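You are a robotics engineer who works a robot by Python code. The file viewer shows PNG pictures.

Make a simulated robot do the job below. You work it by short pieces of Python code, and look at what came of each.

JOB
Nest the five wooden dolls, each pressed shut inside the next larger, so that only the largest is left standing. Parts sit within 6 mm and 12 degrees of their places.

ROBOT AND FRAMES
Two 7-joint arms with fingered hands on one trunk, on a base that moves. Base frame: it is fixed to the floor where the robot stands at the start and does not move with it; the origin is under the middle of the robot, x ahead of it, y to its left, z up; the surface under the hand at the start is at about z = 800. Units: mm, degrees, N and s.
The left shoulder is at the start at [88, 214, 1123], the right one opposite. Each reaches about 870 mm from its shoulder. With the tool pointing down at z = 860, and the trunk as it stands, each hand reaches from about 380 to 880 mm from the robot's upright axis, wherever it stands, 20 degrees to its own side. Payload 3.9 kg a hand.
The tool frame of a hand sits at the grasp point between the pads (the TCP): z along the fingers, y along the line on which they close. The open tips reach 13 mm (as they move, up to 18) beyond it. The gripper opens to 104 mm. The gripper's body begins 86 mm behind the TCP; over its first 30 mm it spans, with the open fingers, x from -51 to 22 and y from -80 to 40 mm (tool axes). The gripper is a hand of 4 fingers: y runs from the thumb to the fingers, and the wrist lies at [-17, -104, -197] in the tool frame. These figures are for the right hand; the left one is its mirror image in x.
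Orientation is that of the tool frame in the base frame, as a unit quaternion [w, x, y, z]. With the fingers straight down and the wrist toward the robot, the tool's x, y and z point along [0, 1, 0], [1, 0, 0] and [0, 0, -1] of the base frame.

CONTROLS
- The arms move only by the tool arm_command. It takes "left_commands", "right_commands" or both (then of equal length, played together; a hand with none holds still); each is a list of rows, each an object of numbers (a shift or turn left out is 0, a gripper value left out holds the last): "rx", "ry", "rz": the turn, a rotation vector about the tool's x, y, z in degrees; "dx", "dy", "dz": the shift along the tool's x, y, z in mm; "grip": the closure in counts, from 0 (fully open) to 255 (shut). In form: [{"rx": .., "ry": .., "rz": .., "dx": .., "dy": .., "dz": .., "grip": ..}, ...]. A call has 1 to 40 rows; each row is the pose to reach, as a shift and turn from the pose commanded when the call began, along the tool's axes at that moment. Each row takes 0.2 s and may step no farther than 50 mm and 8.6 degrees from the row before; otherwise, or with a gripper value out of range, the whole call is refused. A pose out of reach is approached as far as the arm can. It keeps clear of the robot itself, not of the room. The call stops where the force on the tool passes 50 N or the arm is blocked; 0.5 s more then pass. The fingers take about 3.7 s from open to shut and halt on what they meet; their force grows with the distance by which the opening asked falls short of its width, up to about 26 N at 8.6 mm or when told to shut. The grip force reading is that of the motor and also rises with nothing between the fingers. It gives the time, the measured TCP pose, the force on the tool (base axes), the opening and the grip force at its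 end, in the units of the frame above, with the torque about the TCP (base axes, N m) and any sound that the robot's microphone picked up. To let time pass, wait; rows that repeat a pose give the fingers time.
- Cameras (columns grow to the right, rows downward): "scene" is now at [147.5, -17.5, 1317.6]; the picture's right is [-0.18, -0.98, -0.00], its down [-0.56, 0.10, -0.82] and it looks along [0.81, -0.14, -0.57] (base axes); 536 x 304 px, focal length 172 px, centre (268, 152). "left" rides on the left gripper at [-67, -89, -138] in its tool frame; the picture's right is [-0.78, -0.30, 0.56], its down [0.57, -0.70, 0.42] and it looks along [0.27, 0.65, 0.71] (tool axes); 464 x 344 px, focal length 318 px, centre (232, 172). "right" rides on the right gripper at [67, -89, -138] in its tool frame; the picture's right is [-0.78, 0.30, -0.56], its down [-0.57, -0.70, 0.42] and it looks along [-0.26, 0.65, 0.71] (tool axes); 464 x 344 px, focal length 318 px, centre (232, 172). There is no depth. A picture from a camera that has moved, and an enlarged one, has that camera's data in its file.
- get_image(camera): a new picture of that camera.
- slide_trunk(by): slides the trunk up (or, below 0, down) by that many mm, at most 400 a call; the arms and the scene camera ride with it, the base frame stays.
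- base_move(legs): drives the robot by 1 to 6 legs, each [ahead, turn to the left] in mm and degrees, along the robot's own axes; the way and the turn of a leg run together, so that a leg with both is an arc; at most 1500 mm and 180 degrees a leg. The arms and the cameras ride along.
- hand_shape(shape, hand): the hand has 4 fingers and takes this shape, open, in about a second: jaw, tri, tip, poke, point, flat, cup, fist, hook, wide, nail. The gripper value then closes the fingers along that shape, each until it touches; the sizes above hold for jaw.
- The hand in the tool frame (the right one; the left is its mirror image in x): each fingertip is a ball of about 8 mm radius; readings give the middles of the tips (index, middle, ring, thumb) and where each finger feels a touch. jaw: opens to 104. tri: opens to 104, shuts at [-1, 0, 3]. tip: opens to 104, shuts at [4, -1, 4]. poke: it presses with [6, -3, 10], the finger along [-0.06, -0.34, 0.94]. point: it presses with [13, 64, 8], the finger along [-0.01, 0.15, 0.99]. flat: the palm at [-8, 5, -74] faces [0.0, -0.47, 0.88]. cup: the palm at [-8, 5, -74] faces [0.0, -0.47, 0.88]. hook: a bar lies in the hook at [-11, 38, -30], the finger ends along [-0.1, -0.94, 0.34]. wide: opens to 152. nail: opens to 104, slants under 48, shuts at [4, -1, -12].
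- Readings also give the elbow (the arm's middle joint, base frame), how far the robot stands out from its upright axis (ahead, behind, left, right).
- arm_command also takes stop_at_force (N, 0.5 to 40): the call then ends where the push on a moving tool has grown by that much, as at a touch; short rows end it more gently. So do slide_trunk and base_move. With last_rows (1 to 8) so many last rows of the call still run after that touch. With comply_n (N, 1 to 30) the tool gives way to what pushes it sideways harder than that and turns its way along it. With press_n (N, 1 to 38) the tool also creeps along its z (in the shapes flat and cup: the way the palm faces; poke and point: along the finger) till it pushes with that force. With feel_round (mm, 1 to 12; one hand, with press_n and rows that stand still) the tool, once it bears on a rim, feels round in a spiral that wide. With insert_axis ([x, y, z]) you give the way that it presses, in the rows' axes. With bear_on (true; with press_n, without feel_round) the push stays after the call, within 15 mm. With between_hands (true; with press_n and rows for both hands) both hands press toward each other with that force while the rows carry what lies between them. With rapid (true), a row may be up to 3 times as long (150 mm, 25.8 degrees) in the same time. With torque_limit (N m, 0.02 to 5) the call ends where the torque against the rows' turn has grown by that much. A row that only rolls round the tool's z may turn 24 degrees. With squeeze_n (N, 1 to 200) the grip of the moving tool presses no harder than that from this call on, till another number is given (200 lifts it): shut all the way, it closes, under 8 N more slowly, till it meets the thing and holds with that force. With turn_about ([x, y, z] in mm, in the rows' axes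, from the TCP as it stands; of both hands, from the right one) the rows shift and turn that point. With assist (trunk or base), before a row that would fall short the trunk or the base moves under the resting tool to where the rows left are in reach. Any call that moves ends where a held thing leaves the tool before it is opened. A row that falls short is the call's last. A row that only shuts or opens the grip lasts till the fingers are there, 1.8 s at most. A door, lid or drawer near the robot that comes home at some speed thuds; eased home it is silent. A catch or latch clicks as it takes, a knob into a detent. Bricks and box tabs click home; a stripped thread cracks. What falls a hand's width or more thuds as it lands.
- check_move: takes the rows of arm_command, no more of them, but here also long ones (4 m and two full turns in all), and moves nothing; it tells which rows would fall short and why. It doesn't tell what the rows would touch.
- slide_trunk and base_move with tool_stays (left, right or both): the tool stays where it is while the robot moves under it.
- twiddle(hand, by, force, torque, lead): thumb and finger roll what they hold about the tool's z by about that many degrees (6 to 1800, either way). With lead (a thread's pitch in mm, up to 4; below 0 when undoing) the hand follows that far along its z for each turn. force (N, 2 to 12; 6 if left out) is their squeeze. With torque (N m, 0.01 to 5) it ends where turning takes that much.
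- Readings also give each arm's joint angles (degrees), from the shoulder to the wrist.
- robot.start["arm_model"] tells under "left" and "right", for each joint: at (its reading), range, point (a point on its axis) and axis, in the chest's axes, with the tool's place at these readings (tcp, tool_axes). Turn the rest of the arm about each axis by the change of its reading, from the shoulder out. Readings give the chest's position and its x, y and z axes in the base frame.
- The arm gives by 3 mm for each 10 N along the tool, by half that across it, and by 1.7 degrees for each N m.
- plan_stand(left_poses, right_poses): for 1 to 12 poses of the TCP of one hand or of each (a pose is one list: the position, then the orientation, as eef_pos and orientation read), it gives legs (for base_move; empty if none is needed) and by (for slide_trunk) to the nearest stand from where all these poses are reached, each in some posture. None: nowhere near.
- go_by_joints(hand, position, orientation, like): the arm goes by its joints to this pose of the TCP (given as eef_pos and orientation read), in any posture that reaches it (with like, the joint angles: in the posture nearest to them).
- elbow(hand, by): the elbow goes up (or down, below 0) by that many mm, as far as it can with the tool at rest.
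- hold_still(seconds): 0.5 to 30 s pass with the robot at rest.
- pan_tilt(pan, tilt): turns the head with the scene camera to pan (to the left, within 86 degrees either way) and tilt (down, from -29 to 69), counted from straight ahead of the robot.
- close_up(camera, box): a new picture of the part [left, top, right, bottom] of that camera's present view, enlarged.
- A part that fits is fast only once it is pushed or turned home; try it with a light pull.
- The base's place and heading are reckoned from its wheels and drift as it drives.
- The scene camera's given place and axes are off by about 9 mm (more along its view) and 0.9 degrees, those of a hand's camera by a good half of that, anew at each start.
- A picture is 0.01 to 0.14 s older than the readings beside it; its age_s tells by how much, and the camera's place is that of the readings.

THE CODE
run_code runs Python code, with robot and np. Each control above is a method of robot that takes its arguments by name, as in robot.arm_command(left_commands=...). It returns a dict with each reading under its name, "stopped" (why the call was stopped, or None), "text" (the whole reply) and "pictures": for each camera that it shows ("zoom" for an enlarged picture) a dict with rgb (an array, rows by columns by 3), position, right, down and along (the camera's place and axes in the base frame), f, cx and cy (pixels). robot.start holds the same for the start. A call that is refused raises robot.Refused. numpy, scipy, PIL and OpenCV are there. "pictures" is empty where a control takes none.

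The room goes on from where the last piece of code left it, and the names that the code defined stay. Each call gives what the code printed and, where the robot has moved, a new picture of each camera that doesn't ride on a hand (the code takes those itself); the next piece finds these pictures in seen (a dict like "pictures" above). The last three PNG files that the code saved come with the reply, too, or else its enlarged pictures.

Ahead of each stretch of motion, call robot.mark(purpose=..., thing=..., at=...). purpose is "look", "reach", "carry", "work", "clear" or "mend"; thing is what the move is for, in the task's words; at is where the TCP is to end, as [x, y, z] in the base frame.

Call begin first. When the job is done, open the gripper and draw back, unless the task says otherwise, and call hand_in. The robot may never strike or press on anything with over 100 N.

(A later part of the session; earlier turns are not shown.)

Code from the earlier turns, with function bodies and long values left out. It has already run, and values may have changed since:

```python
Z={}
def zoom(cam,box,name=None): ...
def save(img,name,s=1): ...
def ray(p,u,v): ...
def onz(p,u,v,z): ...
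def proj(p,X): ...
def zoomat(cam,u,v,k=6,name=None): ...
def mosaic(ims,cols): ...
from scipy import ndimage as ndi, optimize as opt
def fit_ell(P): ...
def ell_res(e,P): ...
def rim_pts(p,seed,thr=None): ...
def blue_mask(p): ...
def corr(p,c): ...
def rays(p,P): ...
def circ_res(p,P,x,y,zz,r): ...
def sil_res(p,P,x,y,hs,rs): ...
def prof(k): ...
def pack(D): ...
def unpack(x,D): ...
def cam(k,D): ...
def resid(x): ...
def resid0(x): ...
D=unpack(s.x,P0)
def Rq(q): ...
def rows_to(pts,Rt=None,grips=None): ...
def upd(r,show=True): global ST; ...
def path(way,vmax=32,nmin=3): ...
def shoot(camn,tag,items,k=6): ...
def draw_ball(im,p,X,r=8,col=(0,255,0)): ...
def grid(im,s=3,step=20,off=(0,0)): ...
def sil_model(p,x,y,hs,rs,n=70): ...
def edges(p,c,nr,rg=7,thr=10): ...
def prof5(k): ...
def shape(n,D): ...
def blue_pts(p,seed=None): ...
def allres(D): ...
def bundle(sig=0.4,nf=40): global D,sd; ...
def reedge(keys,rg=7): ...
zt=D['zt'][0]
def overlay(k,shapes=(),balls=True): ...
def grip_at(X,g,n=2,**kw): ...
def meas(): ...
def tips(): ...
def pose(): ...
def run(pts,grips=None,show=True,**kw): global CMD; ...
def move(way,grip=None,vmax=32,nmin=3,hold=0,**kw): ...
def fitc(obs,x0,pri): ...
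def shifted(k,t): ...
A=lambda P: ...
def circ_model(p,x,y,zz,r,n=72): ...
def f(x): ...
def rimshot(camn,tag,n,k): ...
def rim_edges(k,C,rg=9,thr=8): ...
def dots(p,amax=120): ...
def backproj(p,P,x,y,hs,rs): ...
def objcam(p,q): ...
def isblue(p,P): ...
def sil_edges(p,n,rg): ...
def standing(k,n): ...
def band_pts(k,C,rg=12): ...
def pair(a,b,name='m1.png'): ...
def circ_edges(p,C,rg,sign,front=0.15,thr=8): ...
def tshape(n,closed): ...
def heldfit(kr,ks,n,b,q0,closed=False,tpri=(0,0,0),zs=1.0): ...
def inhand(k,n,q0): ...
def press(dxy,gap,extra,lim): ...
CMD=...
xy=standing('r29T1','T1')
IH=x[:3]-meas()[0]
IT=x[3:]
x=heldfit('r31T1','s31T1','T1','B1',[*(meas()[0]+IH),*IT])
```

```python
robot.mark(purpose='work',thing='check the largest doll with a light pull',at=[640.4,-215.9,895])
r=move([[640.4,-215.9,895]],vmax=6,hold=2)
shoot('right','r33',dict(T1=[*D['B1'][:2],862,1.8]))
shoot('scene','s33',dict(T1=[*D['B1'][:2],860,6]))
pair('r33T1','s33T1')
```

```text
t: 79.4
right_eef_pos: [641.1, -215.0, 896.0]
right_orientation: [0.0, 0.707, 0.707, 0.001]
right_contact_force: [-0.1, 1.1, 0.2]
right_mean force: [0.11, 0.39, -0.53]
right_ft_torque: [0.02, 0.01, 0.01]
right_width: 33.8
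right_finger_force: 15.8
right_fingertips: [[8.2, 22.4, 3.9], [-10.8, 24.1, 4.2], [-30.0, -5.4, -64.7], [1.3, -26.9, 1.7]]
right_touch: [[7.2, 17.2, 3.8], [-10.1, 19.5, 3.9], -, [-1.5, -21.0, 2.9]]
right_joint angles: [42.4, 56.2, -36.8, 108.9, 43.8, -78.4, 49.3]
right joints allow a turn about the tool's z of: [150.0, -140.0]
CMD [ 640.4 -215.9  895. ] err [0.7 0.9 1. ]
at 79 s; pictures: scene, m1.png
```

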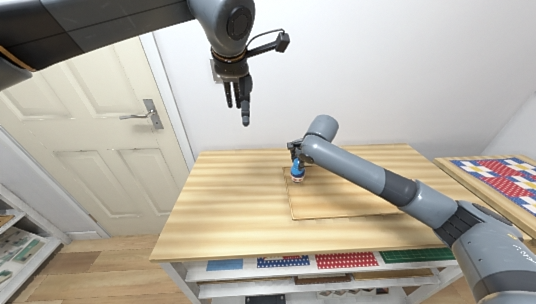

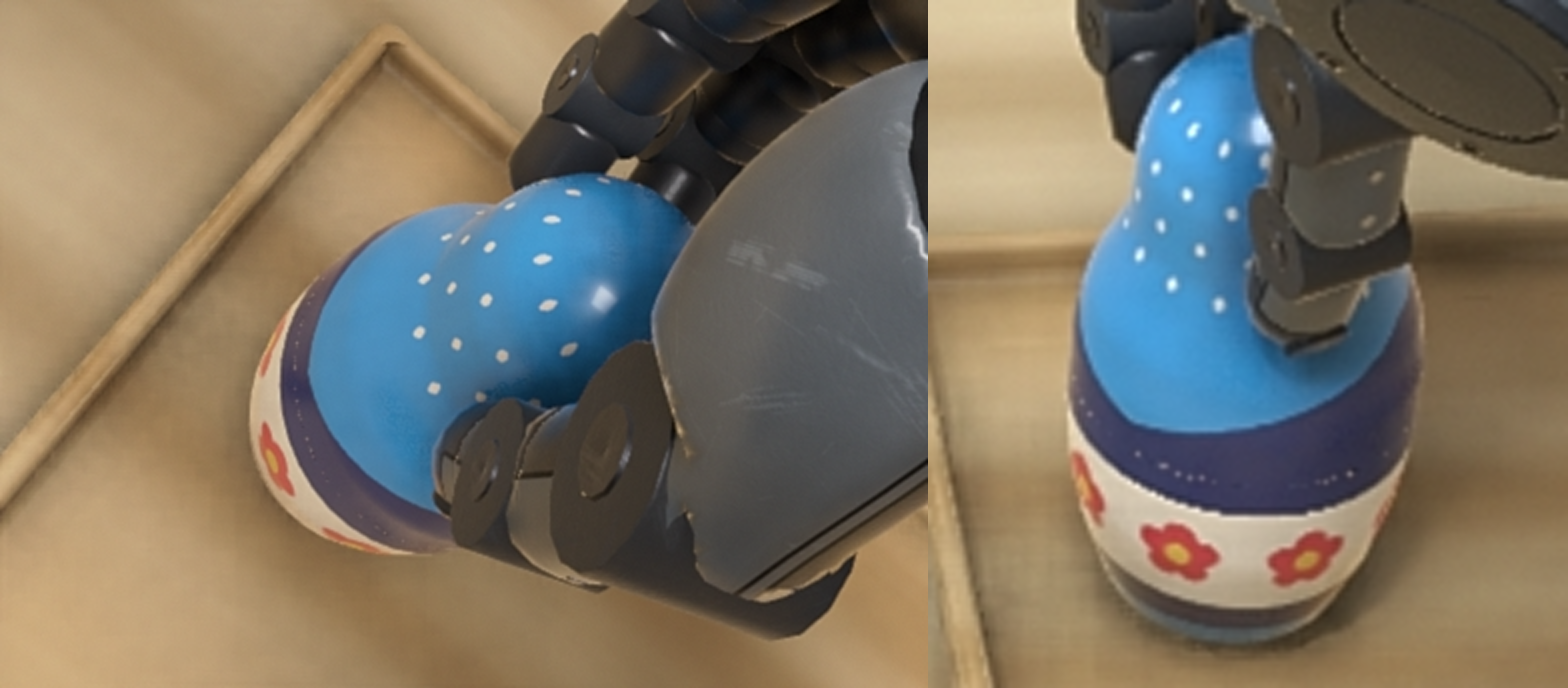

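```python
robot.mark(purpose='carry',thing='largest doll',at=[640.4,-215.9,889])
r=move([[640.4,-215.9,888.8]],vmax=3,stop_at_force=3)
robot.mark(purpose='clear',thing='largest doll',at=[560,-340,1030])
r=run([CMD],[90])
r=move([[640.4,-215.9,975],[560,-340,1030]],grip=0,vmax=28)
shoot('right','r34',dict(T1=[*D['B1'][:2],862,2]))
shoot('scene','s34',dict(T1=[*D['B1'][:2],860,6]))
pair('r34T1','s34T1'); save(zoom('scene',[270,145,420,230])['rgb'],'m2.png',2)
p=cam('s34T1',D); hs,rs=tshape('T1',True); q=np.array([639.2,-218,849.8,0,0,0.])
P=edges(p,*sil_model(objcam(p,q),0,0,hs,rs,n=80),rg=4)
print(opt.least_squares(lambda x:np.r_[sil_res(objcam(p,np.r_[x,0]),P,0,0,hs,rs)/.3,(x[2]-849.8)/.5],q[:5],loss='cauchy').x)
```

```text
t: 80.6
right_eef_pos: [639.9, -215.4, 890.1]
right_orientation: [0.0, 0.707, 0.707, 0.001]
right_contact_force: [-1.5, 0.5, 1.9]
right_ft_torque: [-0.03, 0.03, 0.01]
right_width: 33.7
right_finger_force: 15.6
right_fingertips: [[8.2, 22.4, 3.9], [-11.4, 24.1, 2.9], [-30.0, -5.4, -64.7], [0.5, -26.2, 2.4]]
right_touch: [[7.2, 18.1, 4.6], [-9.8, 19.6, 4.7], -, [-1.1, -21.0, 2.8]]
right_joint angles: [41.9, 56.0, -37.0, 108.7, 43.2, -77.8, 49.4]
right joints allow a turn about the tool's z of: [150.0, -140.0]
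CMD [ 640.4 -215.9  888.8] err [-0.5  0.5  1.3]
t: 82.1
right_eef_pos: [639.6, -215.5, 889.1]
right_orientation: [0.0, 0.707, 0.707, 0.001]
right_contact_force: [-0.8, -0.1, 0.4]
right_mean force: [-0.13, 0.08, 0.94]
right_ft_torque: [0.0, 0.03, -0.03]
right_width: 66.0
right_finger_force: 0.0
right_fingertips: [[10.8, 41.0, 4.0], [-11.0, 41.2, 4.1], [-29.8, -7.0, -54.4], [0.8, -43.1, 3.0]]
right_joint angles: [41.8, 56.0, -37.1, 108.7, 43.1, -77.8, 49.4]
right joints allow a turn about the tool's z of: [150.0, -140.0]
CMD [ 640.4 -215.9  888.8] err [-0.8  0.4  0.3]
t: 85.2
right_eef_pos: [560.3, -339.0, 1030.7]
right_orientation: [0.0, 0.707, 0.707, 0.001]
right_contact_force: [-0.1, -0.2, 0.1]
right_ft_torque: [-0.02, 0.02, 0.03]
right_width: 96.3
right_finger_force: 0.0
right_fingertips: [[12.7, 59.3, 2.4], [-11.1, 59.6, 3.4], [-28.9, -7.7, -54.2], [0.2, -59.8, 0.9]]
right_joint angles: [28.7, 77.2, -4.7, 119.5, 69.1, -85.8, 37.9]
right joints allow a turn about the tool's z of: [160.0, -120.0]
CMD [ 560. -340. 1030.] err [0.3 1.  0.7]
[ 641.55 -219.08  846.74    0.58    0.82]
at 90 s; pictures: scene, m1.png, m2.png
```

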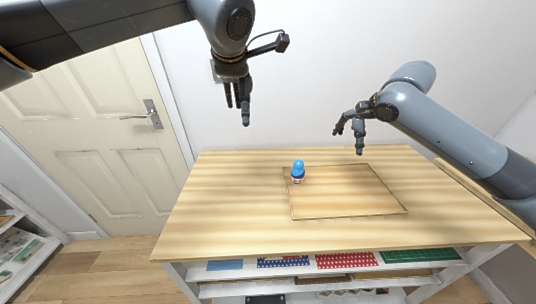

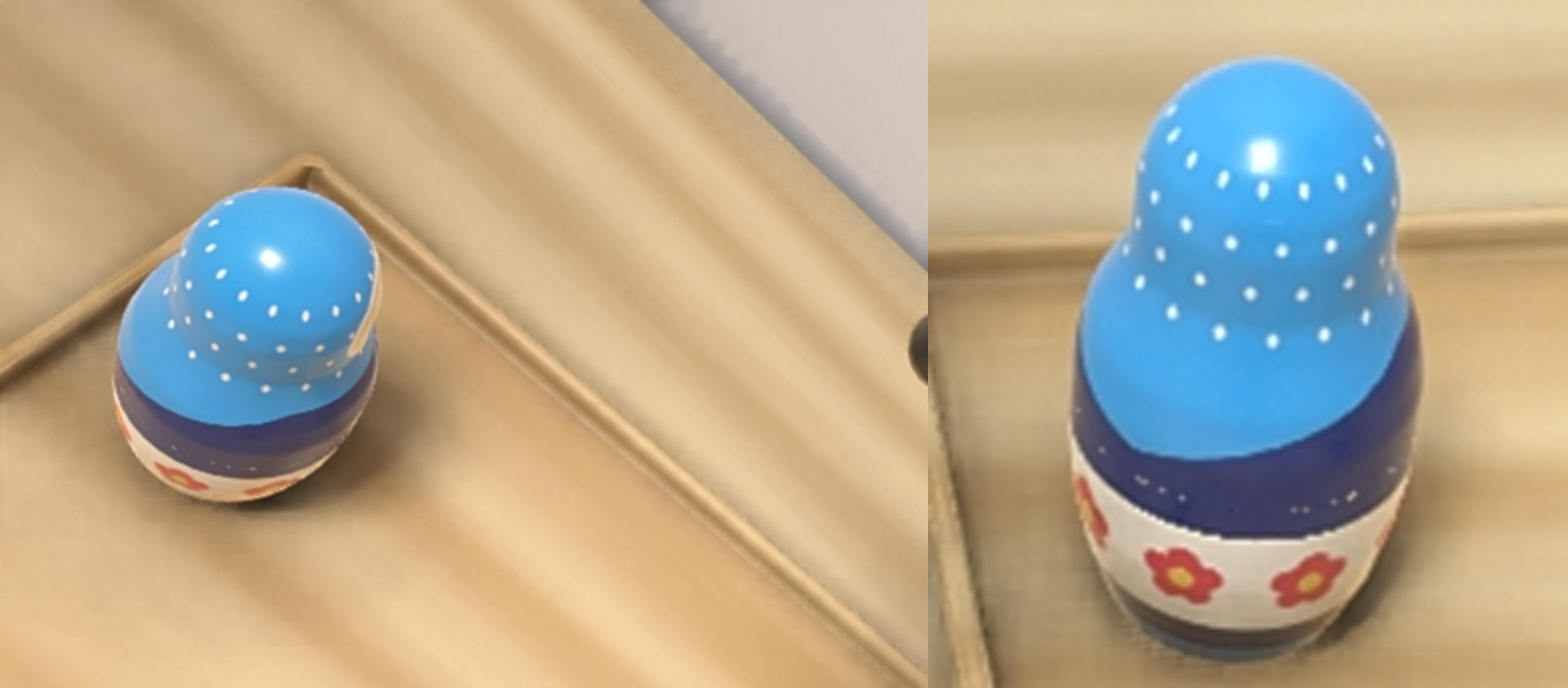

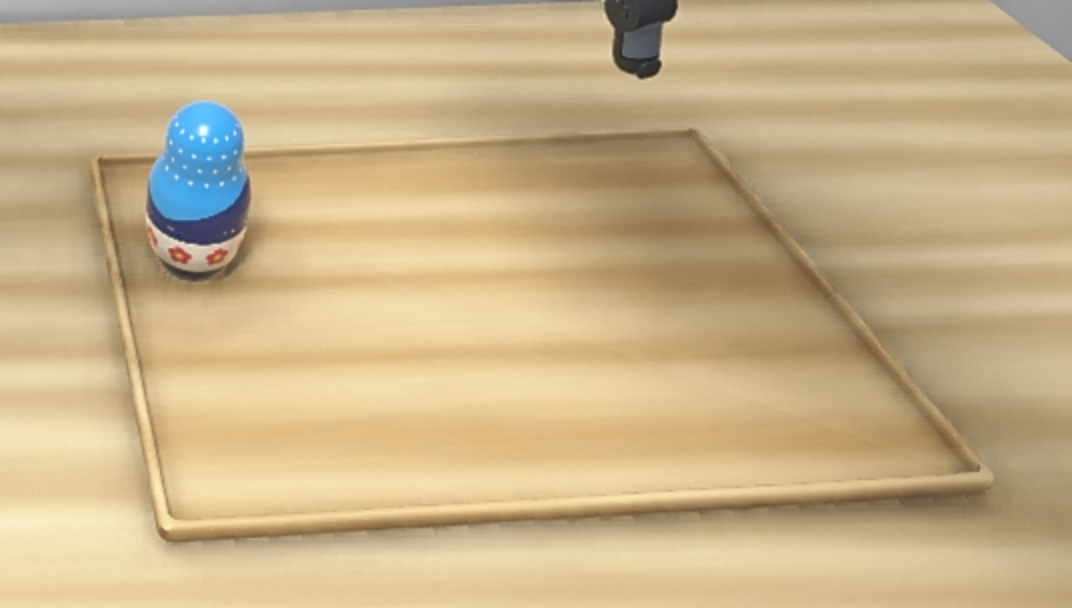

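Request:
hand_in()

```text
Handed in.
```

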